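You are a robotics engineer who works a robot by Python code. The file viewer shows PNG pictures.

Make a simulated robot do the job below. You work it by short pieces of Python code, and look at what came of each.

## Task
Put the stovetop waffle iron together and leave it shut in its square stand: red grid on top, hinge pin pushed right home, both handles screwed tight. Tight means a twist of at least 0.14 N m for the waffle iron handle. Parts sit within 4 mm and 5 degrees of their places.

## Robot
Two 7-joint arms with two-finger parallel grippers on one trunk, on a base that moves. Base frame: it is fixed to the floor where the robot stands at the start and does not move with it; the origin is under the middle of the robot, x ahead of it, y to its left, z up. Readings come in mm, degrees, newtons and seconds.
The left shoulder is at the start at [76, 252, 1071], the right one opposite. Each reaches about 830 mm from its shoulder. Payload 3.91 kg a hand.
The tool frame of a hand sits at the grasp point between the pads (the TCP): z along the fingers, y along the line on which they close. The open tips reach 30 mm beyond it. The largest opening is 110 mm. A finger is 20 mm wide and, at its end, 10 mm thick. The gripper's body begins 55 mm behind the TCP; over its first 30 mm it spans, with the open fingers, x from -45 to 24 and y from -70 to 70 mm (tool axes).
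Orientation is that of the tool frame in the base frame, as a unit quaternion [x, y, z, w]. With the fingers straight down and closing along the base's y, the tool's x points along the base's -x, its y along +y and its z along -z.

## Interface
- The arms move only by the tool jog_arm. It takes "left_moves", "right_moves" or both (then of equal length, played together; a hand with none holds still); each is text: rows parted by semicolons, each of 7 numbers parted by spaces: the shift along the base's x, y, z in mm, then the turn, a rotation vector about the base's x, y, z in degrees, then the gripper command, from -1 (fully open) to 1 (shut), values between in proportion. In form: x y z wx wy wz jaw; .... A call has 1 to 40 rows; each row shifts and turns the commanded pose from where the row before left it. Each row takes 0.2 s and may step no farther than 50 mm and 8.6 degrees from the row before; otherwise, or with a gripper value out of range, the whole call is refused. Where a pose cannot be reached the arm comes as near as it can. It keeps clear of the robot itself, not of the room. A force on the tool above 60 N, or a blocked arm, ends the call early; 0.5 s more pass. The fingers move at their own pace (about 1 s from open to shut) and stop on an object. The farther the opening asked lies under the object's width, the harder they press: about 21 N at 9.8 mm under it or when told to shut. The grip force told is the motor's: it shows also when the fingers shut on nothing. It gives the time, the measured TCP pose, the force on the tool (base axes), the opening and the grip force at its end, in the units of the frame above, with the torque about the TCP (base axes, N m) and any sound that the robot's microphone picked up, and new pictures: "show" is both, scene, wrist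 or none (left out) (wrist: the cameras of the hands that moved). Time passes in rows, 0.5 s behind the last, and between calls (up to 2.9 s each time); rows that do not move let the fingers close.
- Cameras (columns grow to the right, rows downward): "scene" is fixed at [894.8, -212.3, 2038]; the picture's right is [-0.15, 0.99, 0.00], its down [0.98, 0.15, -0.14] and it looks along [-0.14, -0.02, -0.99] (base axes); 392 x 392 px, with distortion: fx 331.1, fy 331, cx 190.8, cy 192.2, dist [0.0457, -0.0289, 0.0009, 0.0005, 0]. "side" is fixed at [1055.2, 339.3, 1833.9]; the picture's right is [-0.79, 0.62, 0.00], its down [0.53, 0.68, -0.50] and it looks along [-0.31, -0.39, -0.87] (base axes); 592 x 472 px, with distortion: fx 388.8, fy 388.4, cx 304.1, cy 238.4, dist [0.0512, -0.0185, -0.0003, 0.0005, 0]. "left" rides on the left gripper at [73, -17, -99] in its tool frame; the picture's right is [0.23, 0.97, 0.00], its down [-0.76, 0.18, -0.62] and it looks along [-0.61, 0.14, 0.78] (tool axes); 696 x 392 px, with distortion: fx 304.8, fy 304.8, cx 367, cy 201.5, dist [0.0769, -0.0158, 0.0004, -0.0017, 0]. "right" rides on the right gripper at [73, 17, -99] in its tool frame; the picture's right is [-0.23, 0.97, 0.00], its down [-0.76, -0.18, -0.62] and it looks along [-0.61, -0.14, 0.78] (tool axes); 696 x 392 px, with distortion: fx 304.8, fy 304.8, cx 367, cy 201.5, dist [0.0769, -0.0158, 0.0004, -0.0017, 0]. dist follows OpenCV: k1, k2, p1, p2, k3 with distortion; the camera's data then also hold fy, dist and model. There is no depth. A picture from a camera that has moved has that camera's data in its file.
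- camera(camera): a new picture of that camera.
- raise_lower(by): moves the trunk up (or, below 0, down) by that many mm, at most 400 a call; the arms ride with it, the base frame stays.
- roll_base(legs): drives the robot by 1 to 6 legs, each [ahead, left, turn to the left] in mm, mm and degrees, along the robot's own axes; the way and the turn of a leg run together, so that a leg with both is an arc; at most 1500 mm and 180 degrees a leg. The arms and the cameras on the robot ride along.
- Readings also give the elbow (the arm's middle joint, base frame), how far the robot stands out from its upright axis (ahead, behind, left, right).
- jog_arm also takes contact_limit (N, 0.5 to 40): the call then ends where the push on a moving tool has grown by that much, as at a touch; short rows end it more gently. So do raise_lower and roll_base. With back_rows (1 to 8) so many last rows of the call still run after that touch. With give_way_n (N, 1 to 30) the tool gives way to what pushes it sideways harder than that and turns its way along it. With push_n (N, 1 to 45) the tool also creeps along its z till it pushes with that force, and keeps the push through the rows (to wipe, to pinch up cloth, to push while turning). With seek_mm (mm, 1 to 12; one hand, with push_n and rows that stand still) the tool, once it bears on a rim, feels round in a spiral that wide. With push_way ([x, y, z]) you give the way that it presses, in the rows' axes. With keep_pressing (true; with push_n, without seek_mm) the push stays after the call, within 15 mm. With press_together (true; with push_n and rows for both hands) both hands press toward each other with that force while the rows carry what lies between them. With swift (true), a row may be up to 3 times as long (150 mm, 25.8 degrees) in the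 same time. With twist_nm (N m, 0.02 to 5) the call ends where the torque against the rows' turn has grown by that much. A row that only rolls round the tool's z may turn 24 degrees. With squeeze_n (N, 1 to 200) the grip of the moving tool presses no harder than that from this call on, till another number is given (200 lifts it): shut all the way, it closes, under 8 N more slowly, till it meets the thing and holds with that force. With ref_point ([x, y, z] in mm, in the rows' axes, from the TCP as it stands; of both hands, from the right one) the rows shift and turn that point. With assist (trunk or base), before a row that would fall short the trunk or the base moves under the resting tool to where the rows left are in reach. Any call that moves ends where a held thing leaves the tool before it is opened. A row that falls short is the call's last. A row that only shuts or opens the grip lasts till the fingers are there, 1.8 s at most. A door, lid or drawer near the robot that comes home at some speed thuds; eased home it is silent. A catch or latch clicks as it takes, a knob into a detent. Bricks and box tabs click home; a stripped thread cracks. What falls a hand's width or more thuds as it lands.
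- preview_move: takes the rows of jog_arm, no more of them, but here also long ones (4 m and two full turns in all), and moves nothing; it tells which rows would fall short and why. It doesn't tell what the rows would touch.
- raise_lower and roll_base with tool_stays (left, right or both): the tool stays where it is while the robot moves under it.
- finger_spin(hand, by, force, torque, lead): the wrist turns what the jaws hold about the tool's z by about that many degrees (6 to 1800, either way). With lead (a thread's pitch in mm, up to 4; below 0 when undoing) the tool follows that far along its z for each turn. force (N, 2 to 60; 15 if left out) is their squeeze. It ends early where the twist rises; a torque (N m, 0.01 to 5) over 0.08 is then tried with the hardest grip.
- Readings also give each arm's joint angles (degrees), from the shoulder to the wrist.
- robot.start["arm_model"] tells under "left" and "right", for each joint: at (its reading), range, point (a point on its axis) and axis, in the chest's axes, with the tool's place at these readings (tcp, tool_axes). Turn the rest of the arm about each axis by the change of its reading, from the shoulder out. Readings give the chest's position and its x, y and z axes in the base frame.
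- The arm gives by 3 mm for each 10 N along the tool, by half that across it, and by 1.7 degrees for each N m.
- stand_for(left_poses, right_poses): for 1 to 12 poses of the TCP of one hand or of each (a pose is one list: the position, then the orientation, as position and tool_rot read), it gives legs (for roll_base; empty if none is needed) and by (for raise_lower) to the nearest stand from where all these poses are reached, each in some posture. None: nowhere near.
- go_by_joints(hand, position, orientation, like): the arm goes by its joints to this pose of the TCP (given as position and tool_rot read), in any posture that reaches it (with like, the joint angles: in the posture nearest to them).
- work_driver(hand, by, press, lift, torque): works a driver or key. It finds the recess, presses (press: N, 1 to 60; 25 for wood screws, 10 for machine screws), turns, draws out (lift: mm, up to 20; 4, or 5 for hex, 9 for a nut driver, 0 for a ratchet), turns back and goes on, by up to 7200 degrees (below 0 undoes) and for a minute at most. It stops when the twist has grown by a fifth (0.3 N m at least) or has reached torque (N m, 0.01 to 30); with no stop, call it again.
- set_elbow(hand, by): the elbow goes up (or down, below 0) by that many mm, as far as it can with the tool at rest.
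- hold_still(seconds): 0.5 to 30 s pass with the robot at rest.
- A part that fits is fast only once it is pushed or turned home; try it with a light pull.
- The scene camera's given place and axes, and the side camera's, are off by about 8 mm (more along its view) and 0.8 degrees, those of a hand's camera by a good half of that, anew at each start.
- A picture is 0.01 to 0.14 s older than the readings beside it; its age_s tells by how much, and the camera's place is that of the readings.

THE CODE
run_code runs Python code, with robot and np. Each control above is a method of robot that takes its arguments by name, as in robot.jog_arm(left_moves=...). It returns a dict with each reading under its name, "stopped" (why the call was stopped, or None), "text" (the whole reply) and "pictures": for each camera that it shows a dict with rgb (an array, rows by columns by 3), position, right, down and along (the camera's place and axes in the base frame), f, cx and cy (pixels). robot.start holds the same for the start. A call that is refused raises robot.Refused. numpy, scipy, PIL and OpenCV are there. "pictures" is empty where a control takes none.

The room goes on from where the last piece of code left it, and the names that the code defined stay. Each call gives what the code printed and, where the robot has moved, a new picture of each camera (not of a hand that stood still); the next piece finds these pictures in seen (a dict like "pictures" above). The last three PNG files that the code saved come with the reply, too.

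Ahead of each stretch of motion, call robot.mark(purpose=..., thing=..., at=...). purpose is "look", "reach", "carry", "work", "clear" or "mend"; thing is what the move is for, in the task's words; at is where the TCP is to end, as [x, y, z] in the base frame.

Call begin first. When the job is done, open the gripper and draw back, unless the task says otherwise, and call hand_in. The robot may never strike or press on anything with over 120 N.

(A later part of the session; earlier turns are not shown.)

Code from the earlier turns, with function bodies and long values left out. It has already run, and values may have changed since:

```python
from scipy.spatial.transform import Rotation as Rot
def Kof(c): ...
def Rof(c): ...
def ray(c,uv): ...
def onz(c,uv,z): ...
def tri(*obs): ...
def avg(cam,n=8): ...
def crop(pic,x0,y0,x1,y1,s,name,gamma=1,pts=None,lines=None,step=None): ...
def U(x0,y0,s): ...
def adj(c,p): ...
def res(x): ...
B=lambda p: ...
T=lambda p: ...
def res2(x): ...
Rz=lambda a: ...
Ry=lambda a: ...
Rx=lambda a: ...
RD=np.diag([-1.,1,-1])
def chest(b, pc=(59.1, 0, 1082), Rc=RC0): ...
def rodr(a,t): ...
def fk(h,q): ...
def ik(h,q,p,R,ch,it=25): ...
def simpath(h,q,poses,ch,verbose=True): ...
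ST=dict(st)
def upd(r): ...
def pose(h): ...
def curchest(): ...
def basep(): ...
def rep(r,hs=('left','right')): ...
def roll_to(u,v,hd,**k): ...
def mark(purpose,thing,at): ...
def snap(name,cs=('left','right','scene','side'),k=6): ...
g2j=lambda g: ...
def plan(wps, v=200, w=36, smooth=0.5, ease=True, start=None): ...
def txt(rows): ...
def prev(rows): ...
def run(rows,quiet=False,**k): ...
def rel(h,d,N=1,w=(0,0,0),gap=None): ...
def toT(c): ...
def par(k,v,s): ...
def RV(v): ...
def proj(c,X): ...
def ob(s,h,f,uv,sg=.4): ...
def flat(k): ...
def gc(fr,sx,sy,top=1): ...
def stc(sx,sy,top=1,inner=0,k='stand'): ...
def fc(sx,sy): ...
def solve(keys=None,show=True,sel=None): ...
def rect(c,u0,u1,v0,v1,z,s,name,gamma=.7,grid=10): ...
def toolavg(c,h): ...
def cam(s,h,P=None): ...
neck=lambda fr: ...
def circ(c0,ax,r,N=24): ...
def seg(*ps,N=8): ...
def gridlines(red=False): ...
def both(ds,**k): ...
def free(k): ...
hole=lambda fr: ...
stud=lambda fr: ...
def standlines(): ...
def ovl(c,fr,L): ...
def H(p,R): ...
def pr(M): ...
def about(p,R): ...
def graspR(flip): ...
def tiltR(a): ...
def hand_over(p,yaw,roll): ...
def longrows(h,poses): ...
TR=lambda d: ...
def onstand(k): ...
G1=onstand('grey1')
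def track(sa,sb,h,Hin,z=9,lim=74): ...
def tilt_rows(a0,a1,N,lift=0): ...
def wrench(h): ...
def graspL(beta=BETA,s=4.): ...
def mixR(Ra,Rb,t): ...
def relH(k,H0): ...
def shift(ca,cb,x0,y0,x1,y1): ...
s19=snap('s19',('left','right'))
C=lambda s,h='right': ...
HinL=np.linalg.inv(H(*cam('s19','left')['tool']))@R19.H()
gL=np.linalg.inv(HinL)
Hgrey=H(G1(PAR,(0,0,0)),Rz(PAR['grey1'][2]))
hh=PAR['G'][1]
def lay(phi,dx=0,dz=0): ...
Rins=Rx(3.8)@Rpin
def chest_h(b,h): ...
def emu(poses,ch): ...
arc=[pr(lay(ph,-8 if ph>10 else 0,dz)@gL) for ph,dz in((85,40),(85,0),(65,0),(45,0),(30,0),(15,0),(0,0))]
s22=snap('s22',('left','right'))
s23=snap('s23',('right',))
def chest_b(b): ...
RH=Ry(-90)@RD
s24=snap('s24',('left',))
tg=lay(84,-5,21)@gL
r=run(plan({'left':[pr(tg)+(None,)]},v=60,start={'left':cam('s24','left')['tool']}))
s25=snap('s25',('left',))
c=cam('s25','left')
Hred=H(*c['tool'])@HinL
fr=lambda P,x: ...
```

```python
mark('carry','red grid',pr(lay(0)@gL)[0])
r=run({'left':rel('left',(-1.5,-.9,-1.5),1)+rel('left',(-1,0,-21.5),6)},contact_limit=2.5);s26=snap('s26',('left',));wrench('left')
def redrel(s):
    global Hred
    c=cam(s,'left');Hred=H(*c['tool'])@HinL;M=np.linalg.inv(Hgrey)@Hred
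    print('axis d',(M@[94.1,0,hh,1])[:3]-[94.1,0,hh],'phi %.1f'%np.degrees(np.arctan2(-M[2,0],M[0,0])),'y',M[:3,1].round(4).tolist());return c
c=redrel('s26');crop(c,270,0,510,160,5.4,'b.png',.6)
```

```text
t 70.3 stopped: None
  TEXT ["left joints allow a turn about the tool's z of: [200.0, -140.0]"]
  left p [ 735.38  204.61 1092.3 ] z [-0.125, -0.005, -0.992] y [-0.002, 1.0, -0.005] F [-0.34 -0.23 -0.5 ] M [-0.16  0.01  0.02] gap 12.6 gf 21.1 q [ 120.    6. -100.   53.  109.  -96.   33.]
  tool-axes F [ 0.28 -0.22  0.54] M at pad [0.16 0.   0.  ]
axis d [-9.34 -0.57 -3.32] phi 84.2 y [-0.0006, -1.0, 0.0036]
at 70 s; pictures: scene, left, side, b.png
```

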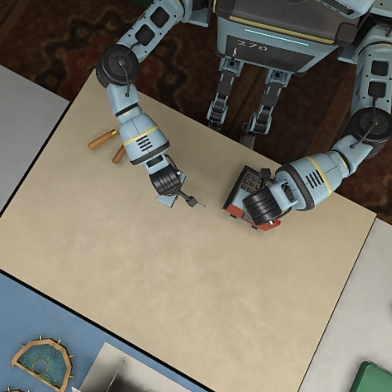

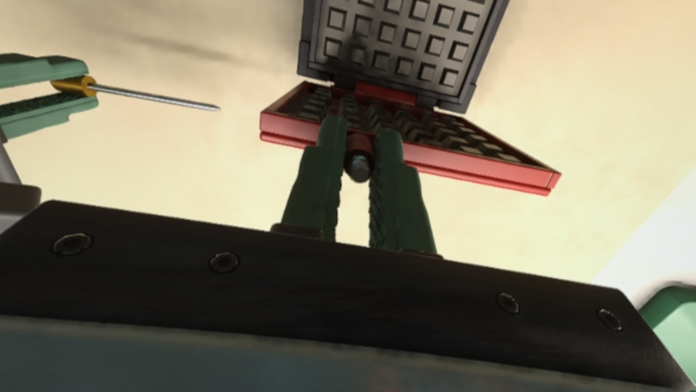

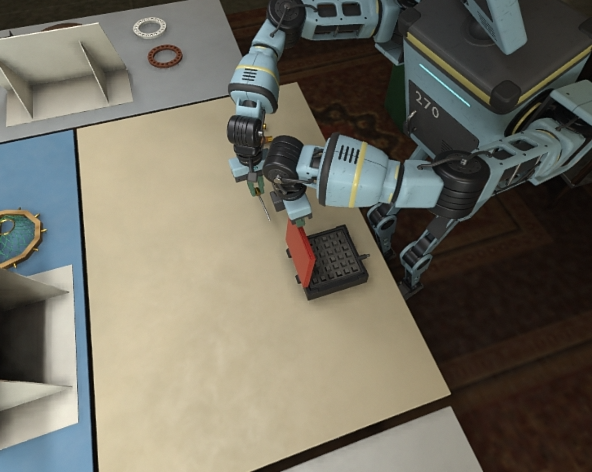

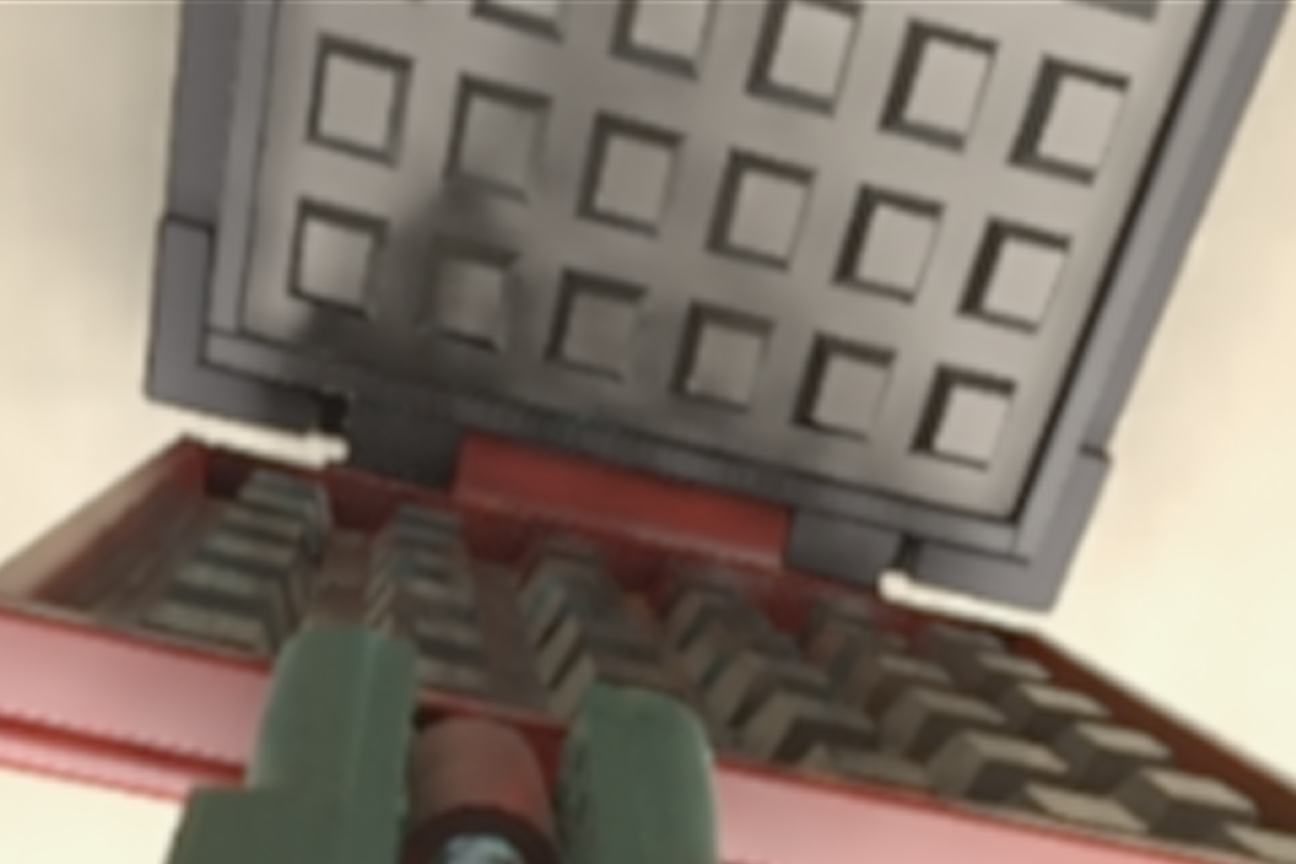

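```python
def arc_rows(keys,steps):
    ph=np.array([k[0] for k in keys])[::-1];o=[];cur=keys[0][0]
    P=lambda f:pr(lay(f,np.interp(f,ph,[k[1] for k in keys][::-1]),np.interp(f,ph,[k[2] for k in keys][::-1]))@gL)
    for s in steps:
        (p0,Ra),(p1,Rb)=P(cur),P(cur-s);cur-=s;o.append(np.r_[p1-p0,np.degrees(Rot.from_matrix(Rb@Ra.T).as_rotvec()),1])
    return o
ra=arc_rows([(84,-9.3,-3.3),(70,-8,-2.5),(50,-8,-2.5)],[1.5,3,4,4.5,4.5,4.5,4.5,4,2.5,1])
rb=arc_rows([(50,-8,-2.5),(25,-7,-2.5),(12,-3,-2.5),(0,0,0)],[5]*10)
print(prev({'left':ra+rb}))
r=run({'left':ra});s27=snap('s27',('left',));wrench('left')
c=redrel('s27');crop(c,240,0,600,220,3.6,'a.png',.6,lines=ovl(c,fr,gridlines(True))+ovl(c,G1,gridlines()))
```

```text
every row is in reach
t 73.2 stopped: None
  TEXT ["left joints allow a turn about the tool's z of: [260.0, -100.0]"]
  left p [ 626.5   203.82 1052.9 ] z [0.457, 0.001, -0.889] y [0.0, 1.0, 0.002] F [-0.16 -0.16  0.5 ] M [ 0.02 -0.12 -0.1 ] gap 12.6 gf 20.5 q [ 127.   30. -109.  118.   73.  -68.   79.]
  tool-axes F [-0.09 -0.16 -0.52] M at pad [ 0.02 -0.12  0.1 ]
axis d [-5.14 -0.38 -1.16] phi 49.8 y [-0.0043, -1.0, -0.0026]
at 73 s; pictures: scene, left, side, a.png
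```

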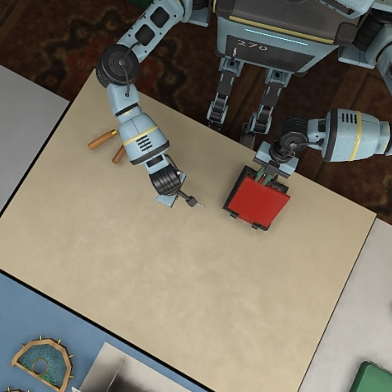

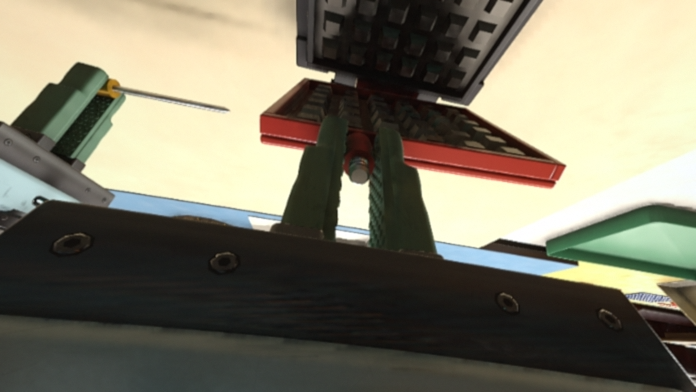

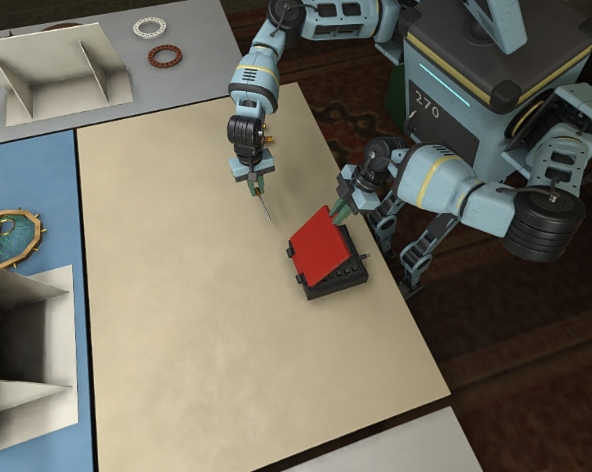

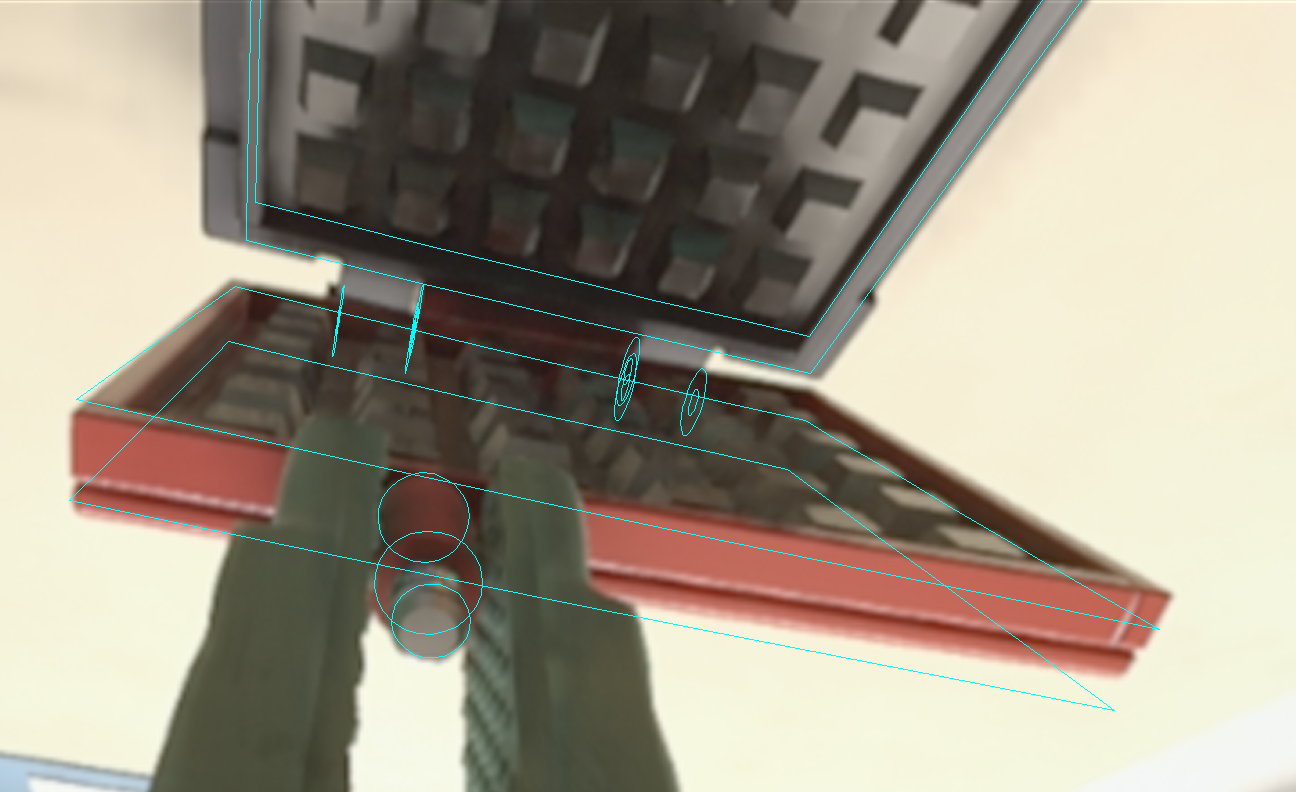

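```python
rb=arc_rows([(50,-5.5,-1.3),(35,-7.5,-2.5),(25,-7,-2.8),(15,-4,-3)],[1.5,3,4,4.5,4.5,4.5,4.5,4,3,1.5])
r=run({'left':rb});s28=snap('s28',('left',));wrench('left')
c=redrel('s28');crop(c,240,0,600,220,3.6,'a.png',.6,lines=ovl(c,fr,gridlines(True))+ovl(c,G1,gridlines()));crop(c,240,0,600,220,3.6,'b.png',.6)
```

```text
t 75.7 stopped: None
  TEXT ["left joints allow a turn about the tool's z of: [310.0, -160.0]"]
  left p [557.64 203.84 954.1 ] z [0.883, 0.003, -0.469] y [-0.003, 1.0, 0.001] F [1.91 1.21 0.2 ] M [ 0.03 -0.08 -0.06] gap 12.7 gf 21.0 q [ 106.   30. -128.  138.   -2.  -89.  116.]
  tool-axes F [-1.07  1.2   1.59] M at pad [ 0.06 -0.07  0.05]
axis d [-6.04 -0.1  -2.65] phi 15.0 y [0.0011, -1.0, -0.0003]
at 76 s; pictures: scene, left, side, a.png, b.png
```

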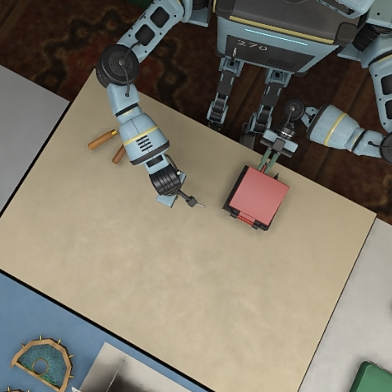

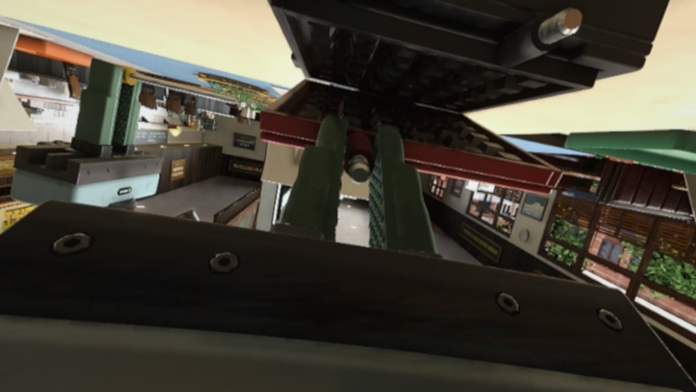

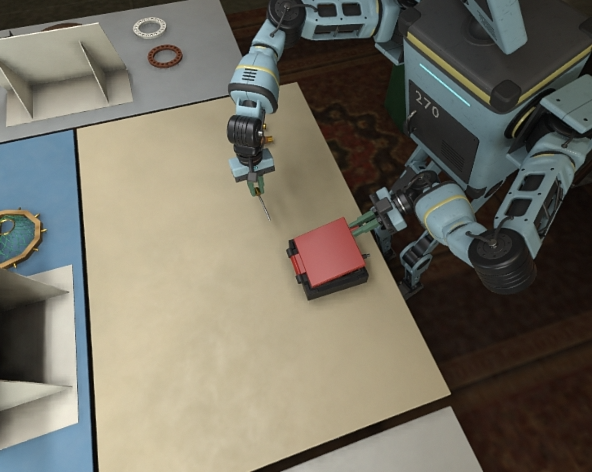

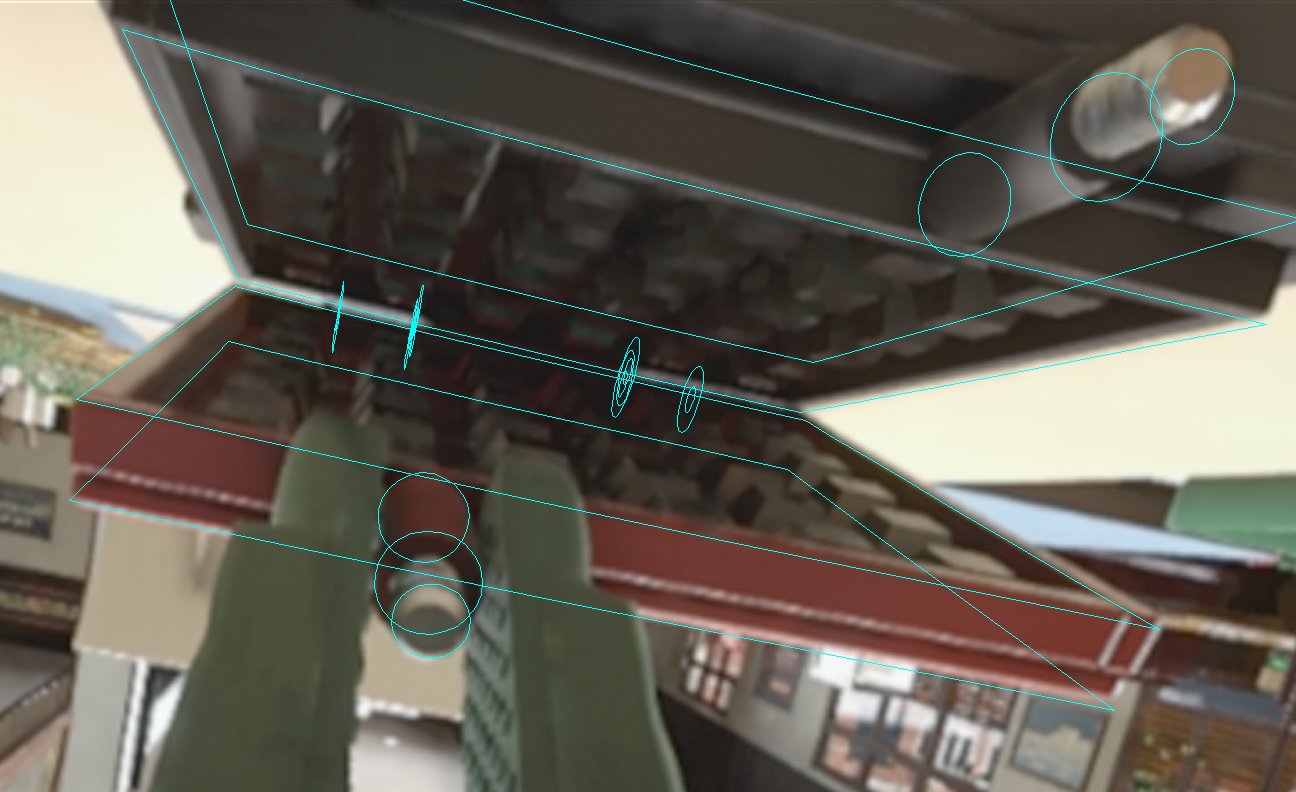

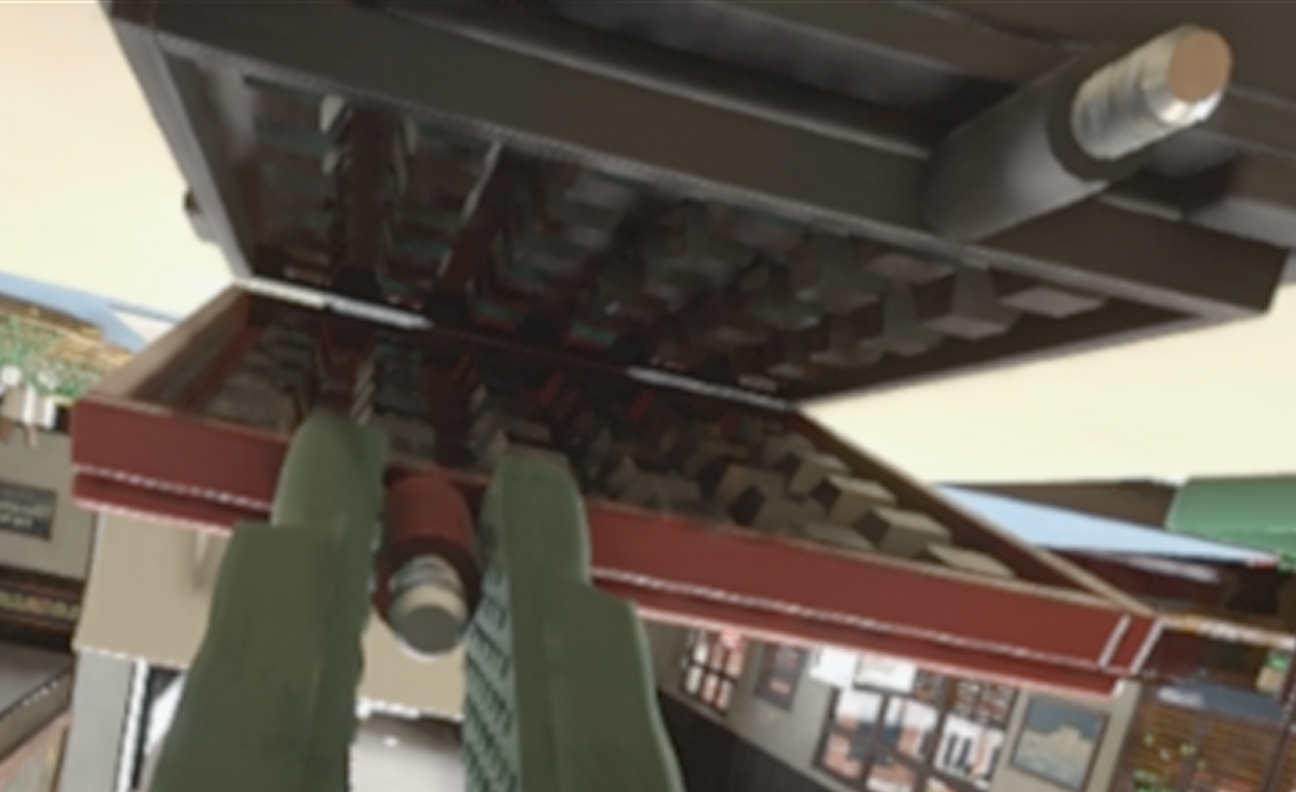

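```python
rb=arc_rows([(15,-6,-2.65),(9,-2,-2),(2,0,-.7)],[1.5,3,3.5,3,2])
print(prev({'left':rb}))
r=run({'left':rb});s29=snap('s29',('left',),10);wrench('left')
c=redrel('s29');crop(c,240,60,600,220,3.7,'a.png',.5,lines=ovl(c,fr,gridlines(True))+ovl(c,G1,gridlines()));crop(c,240,60,600,220,3.7,'b.png',.5)
```

```text
every row is in reach
t 77.2 stopped: None
  TEXT ["left joints allow a turn about the tool's z of: [300.0, -160.0]"]
  left p [554.97 204.48 911.1 ] z [0.967, 0.001, -0.256] y [-0.001, 1.0, 0.0] F [ 0.79 -0.14 -0.5 ] M [-0.04 -0.13  0.  ] gap 12.6 gf 21.2 q [  90.   31. -128.  129.  -28.  -93.  114.]
  tool-axes F [ 0.28 -0.14  0.89] M at pad [ 0.01 -0.14 -0.04]
axis d [ 0.51  0.5  -1.15] phi 1.9 y [-0.0023, -1.0, 0.0018]
at 77 s; pictures: scene, left, side, a.png, b.png
```

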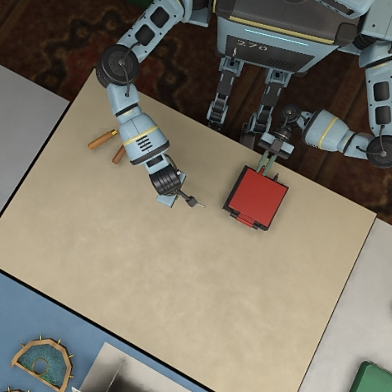

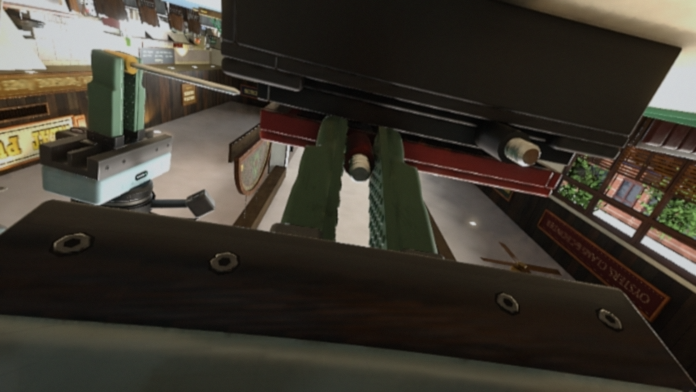

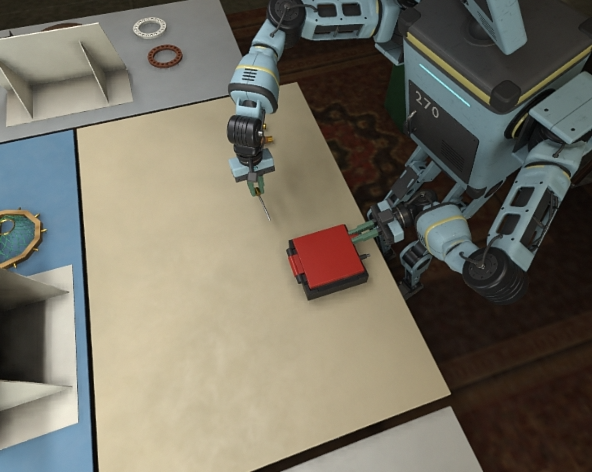

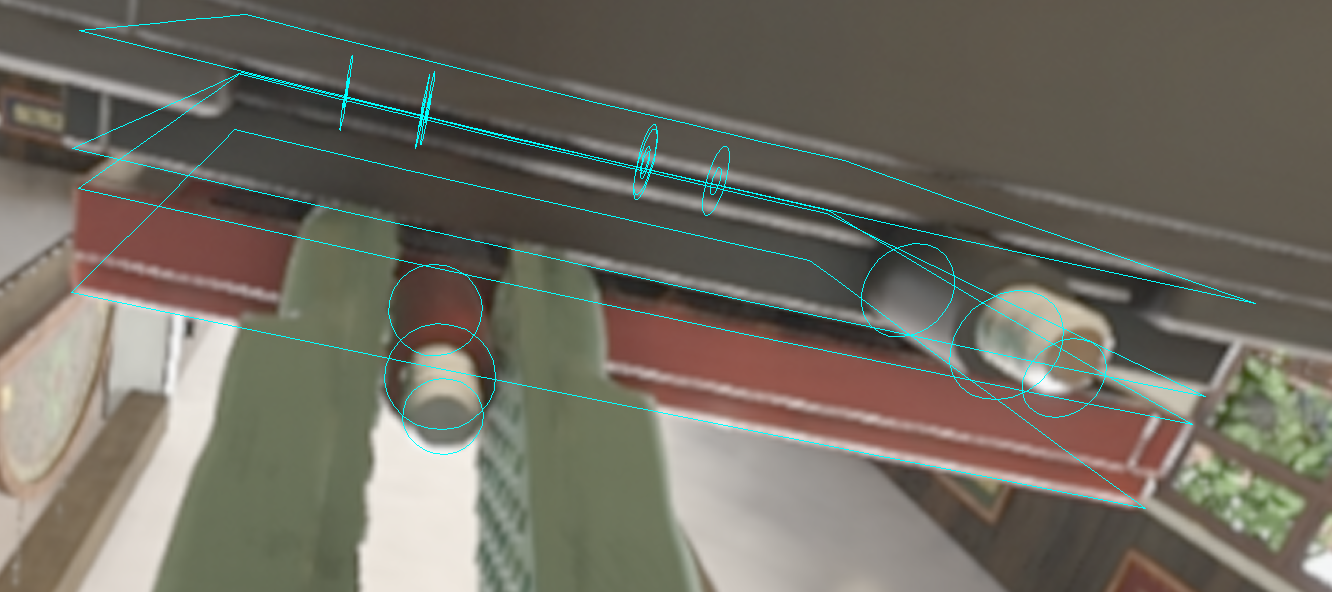

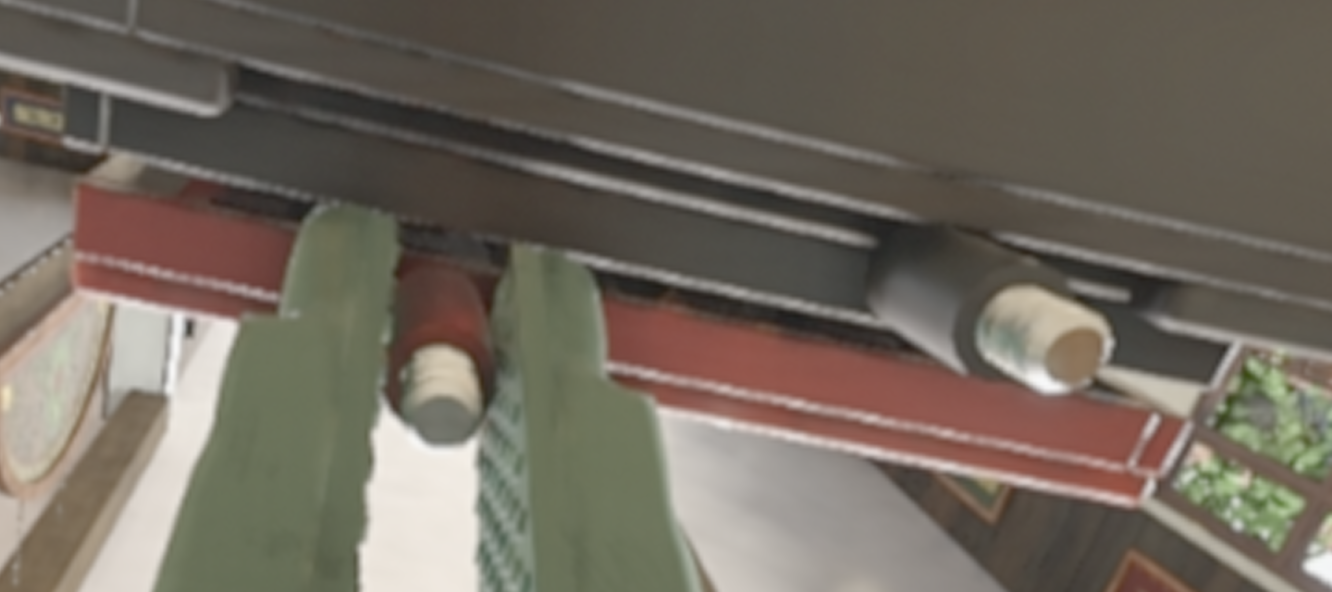

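```python
r=run({'left':rel('left',(-1.1,-.3,-8.5),4,w=(0,-2.2,0))},contact_limit=4);s30=snap('s30',('left',),10);wrench('left')
c=redrel('s30');crop(c,240,80,320,160,10,'a.png',.5);crop(c,490,130,590,210,10,'b.png',.5)
```

```text
t 78.5 stopped: stopped in row 4 (left hand): the force on the tool changed by as much as was asked; the commanded pose now lies on the row's line, as far along as the tool got
  TEXT ["left joints allow a turn about the tool's z of: [300.0, -150.0]", "stopped in row 4 (left hand): the force on the tool changed by as much as was asked; the commanded pose now lies on the row's line, as far along as the tool got"]
  left p [554.5  204.63 905.8 ] z [0.974, 0.004, -0.227] y [-0.004, 1.0, 0.003] F [0.06 0.44 0.  ] M [ 0.04 -0.17  0.  ] gap 12.6 gf 20.8 q [  86.   33. -125.  128.  -32.  -92.  112.]
  tool-axes F [-0.01  0.44  0.06] M at pad [-0.   -0.17  0.04]
axis d [ 0.9   0.48 -0.33] phi 0.2 y [-0.0014, -1.0, -0.002]
at 79 s; pictures: scene, left, side, a.png, b.png
```

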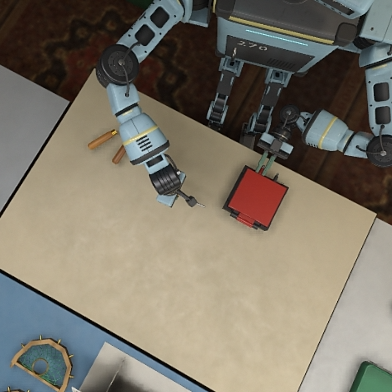

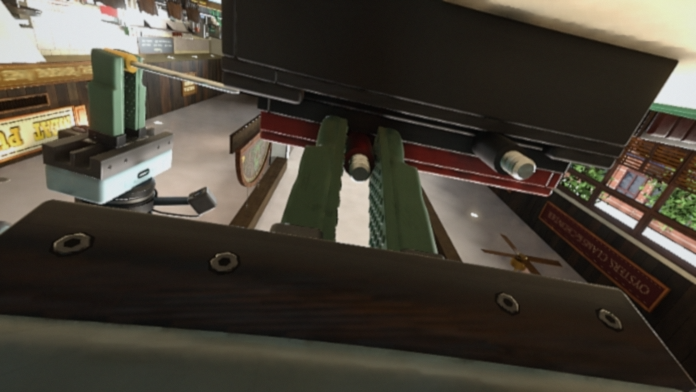

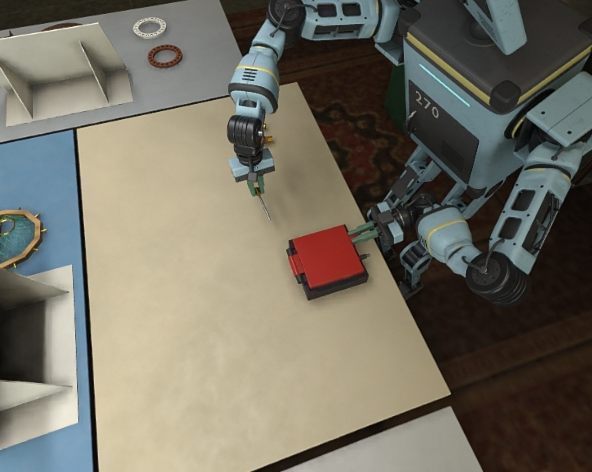

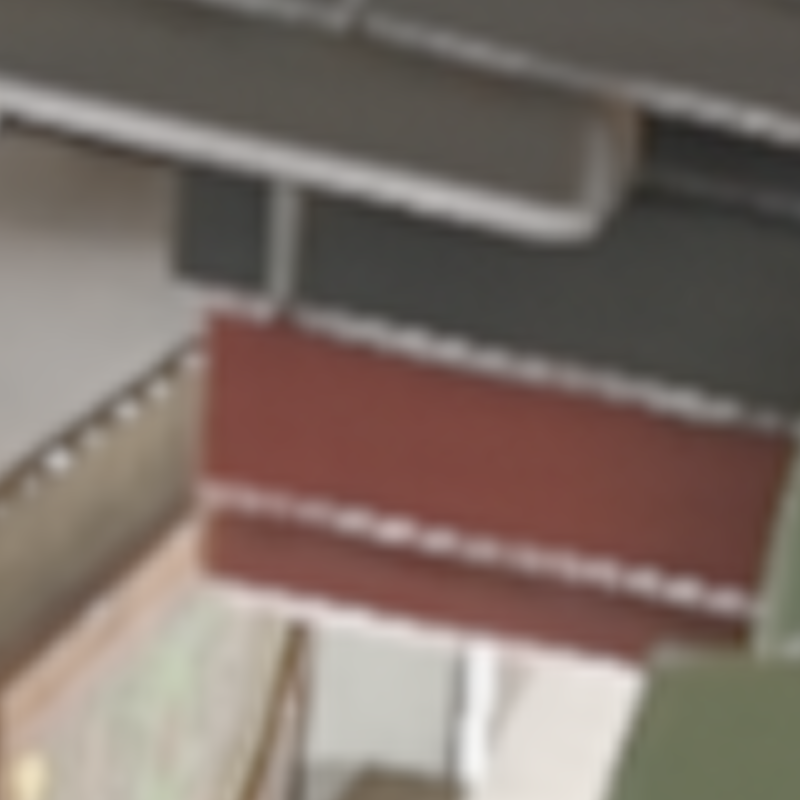

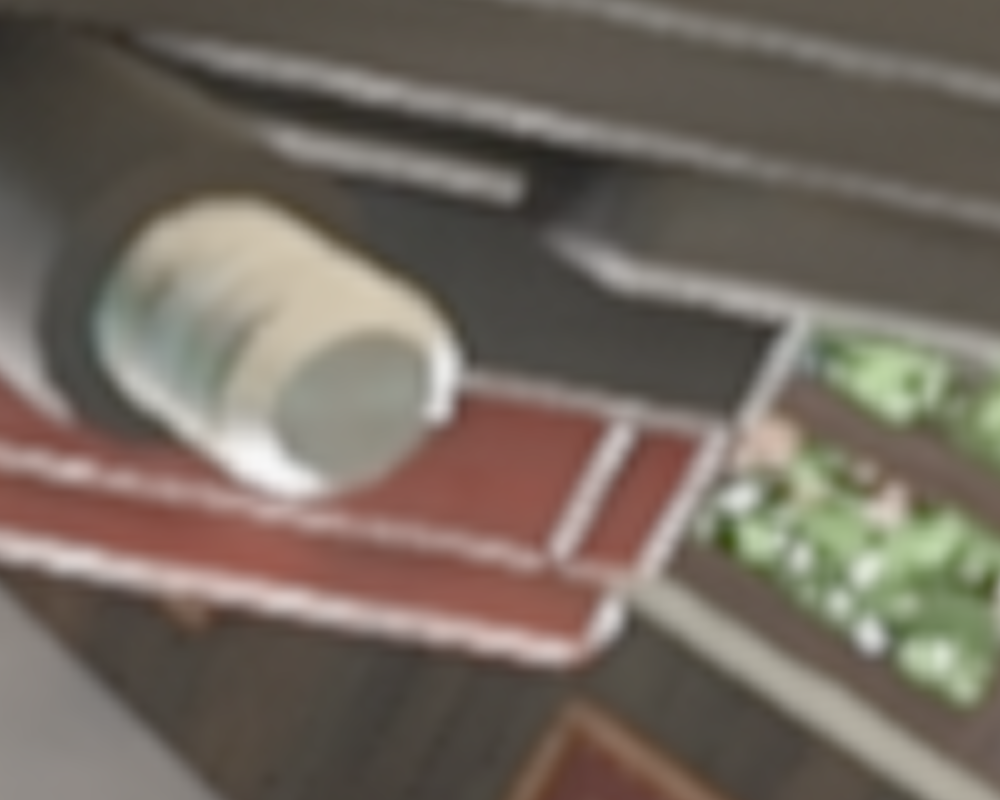

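```python
def front_fit(c,eR,eL,w=149.2,yaw=.25):
    # eR,eL: pixel on right / left vertical front edge -> (u,v) of front-face middle
    (o,d1),(_,d2)=ray(c,eR),ray(c,eL);t=np.linalg.solve(np.array([-d1[:2],d2[:2]]).T,(Rz(yaw)@[0,w,0])[:2])
    return o[:2]+(t[0]*d1[:2]+t[1]*d2[:2])/2
ea,eb=U(240,80,10),U(490,130,10)
g_=front_fit(c,ea(173,225),eb(783,370));r_=front_fit(c,ea(205,390),eb(690,500));print(g_,r_,r_-g_)
sx=snap('x30',('scene','side'),16)
crop(sx['side'],275,225,335,305,14,'a.png',.55);crop(sx['scene'],215,185,285,240,14,'b.png',.55)
```

```text
[584.38 233.08] [586.95 234.19] [2.57 1.11]
at 79 s; pictures: a.png, b.png
```

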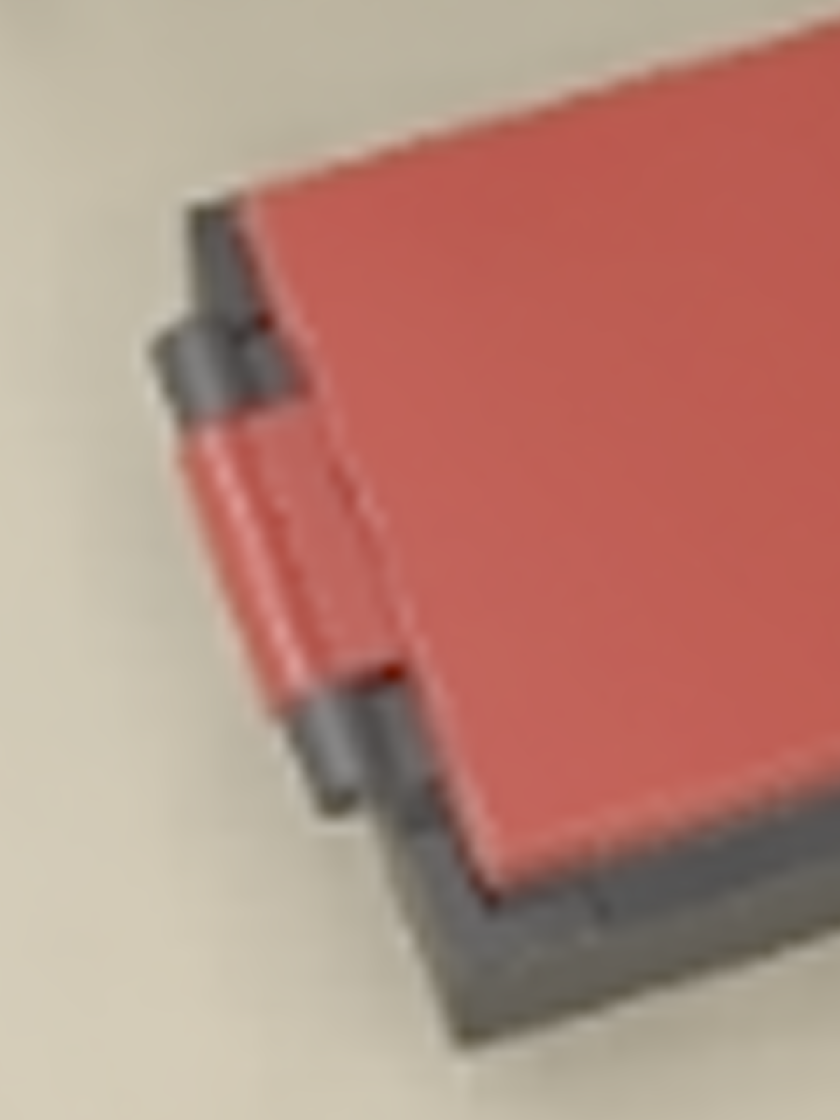

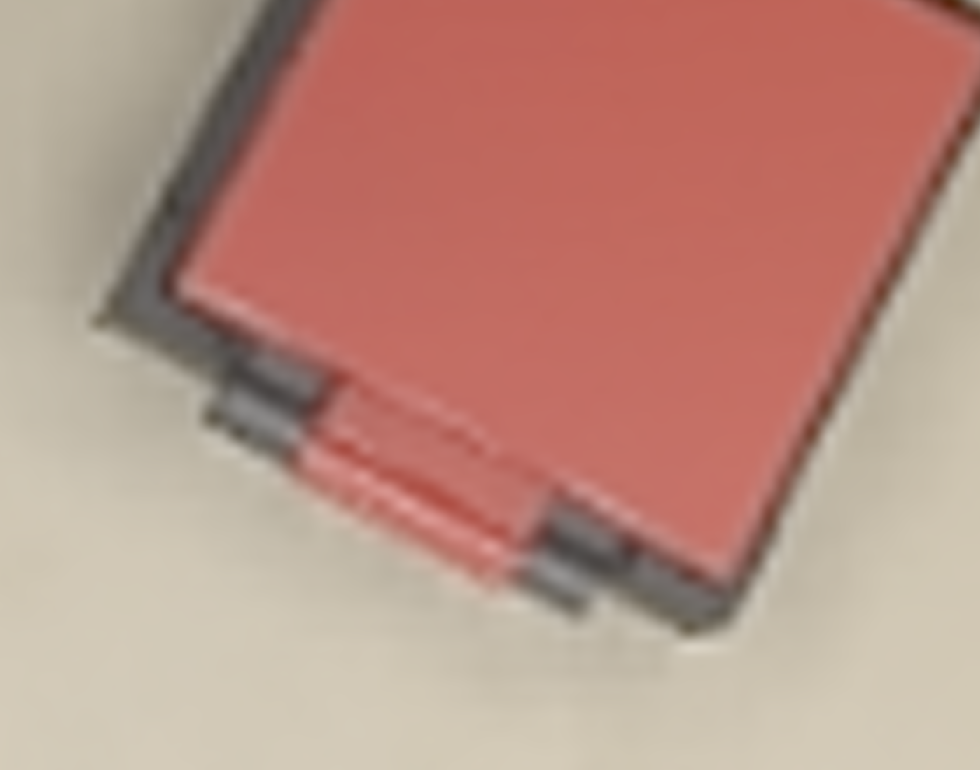

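```python
r=run({'left':rel('left',(-3.0,-1.0,0),2)});s31=snap('s31',('left',),10);wrench('left')
c=redrel('s31');crop(c,240,80,320,160,10,'a.png',.5);crop(c,490,130,590,210,10,'b.png',.5)
```

```text
t 79.4 stopped: None
  TEXT ["left joints allow a turn about the tool's z of: [300.0, -150.0]"]
  left p [552.69 203.14 906.  ] z [0.973, 0.007, -0.23] y [-0.007, 1.0, 0.003] F [0.95 0.02 1.5 ] M [0.07 0.09 0.08] gap 12.7 gf 20.9 q [  83.   34. -122.  128.  -34.  -91.  109.]
  tool-axes F [-1.68  0.02  0.58] M at pad [-0.09  0.12  0.05]
axis d [-1.45 -0.1  -0.74] phi 0.3 y [0.0032, -1.0, -0.001]
at 79 s; pictures: scene, side, a.png, b.png
```

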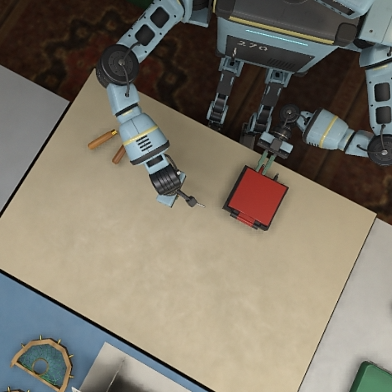

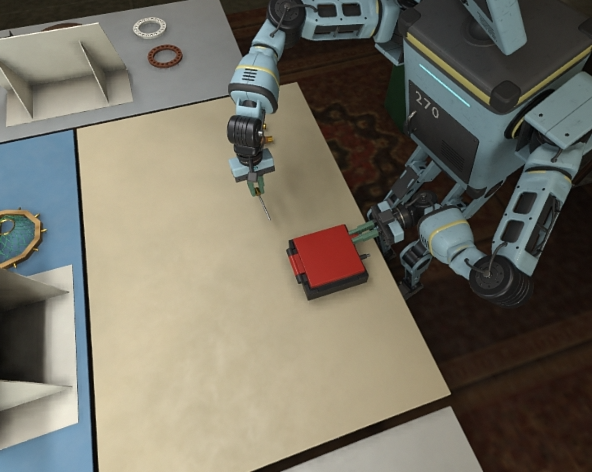

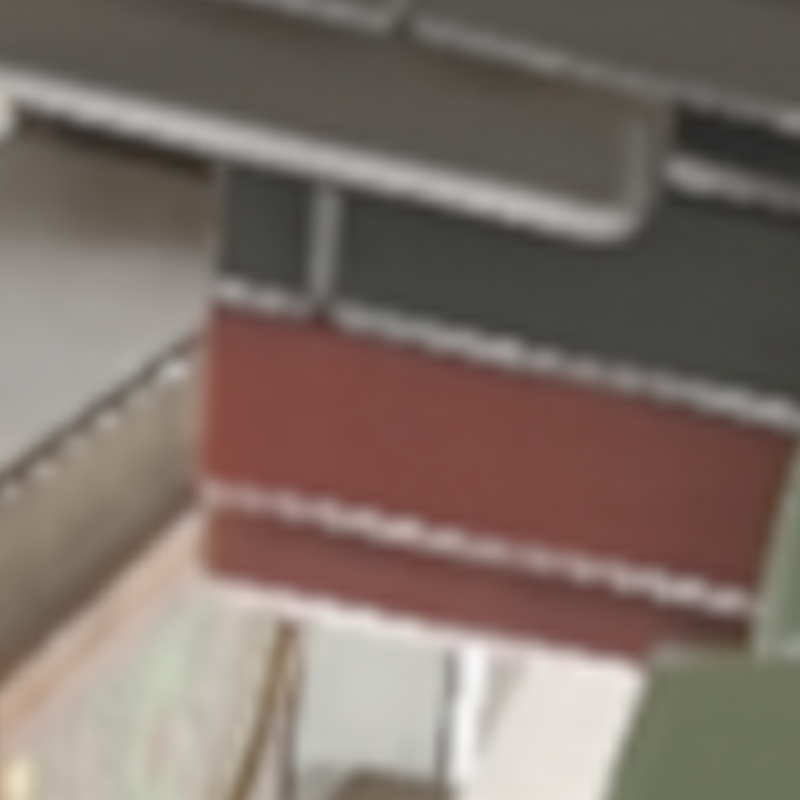

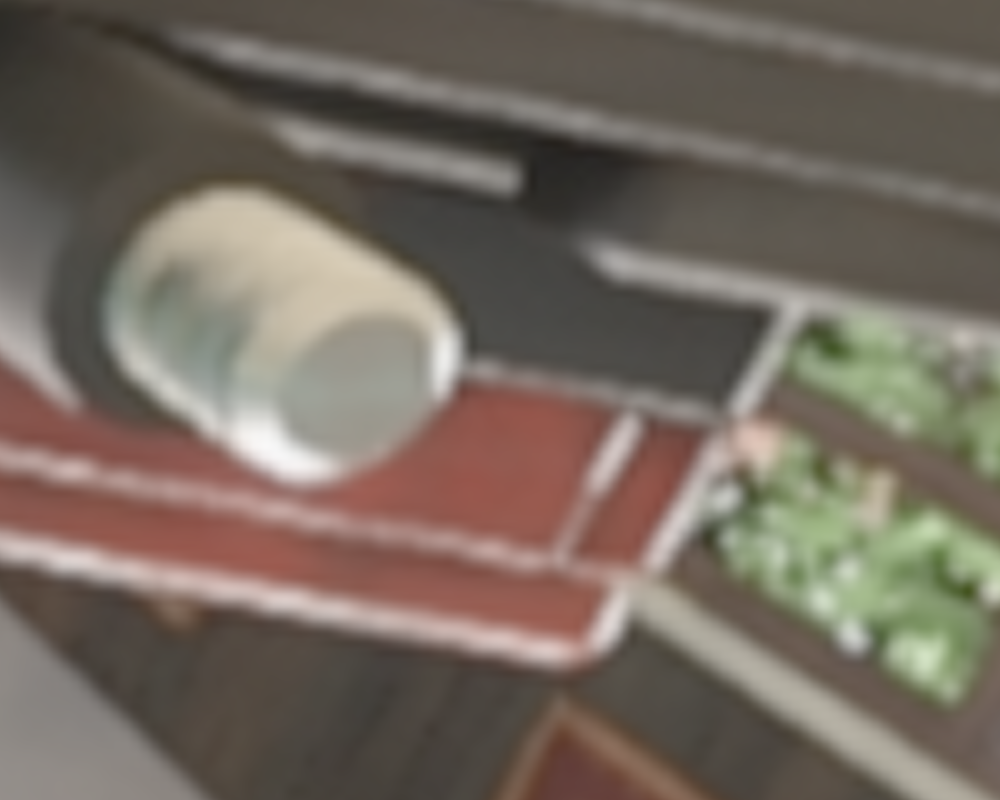

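```python
crop(s25['left'],70,55,240,115,7.5,'a.png',1.5);crop(s26['left'],60,60,230,120,7.5,'b.png',1.5);crop(s27['left'],70,65,240,125,7.5,'c.png',1.5)
```

```text
at 79 s; pictures: a.png, b.png, c.png
```

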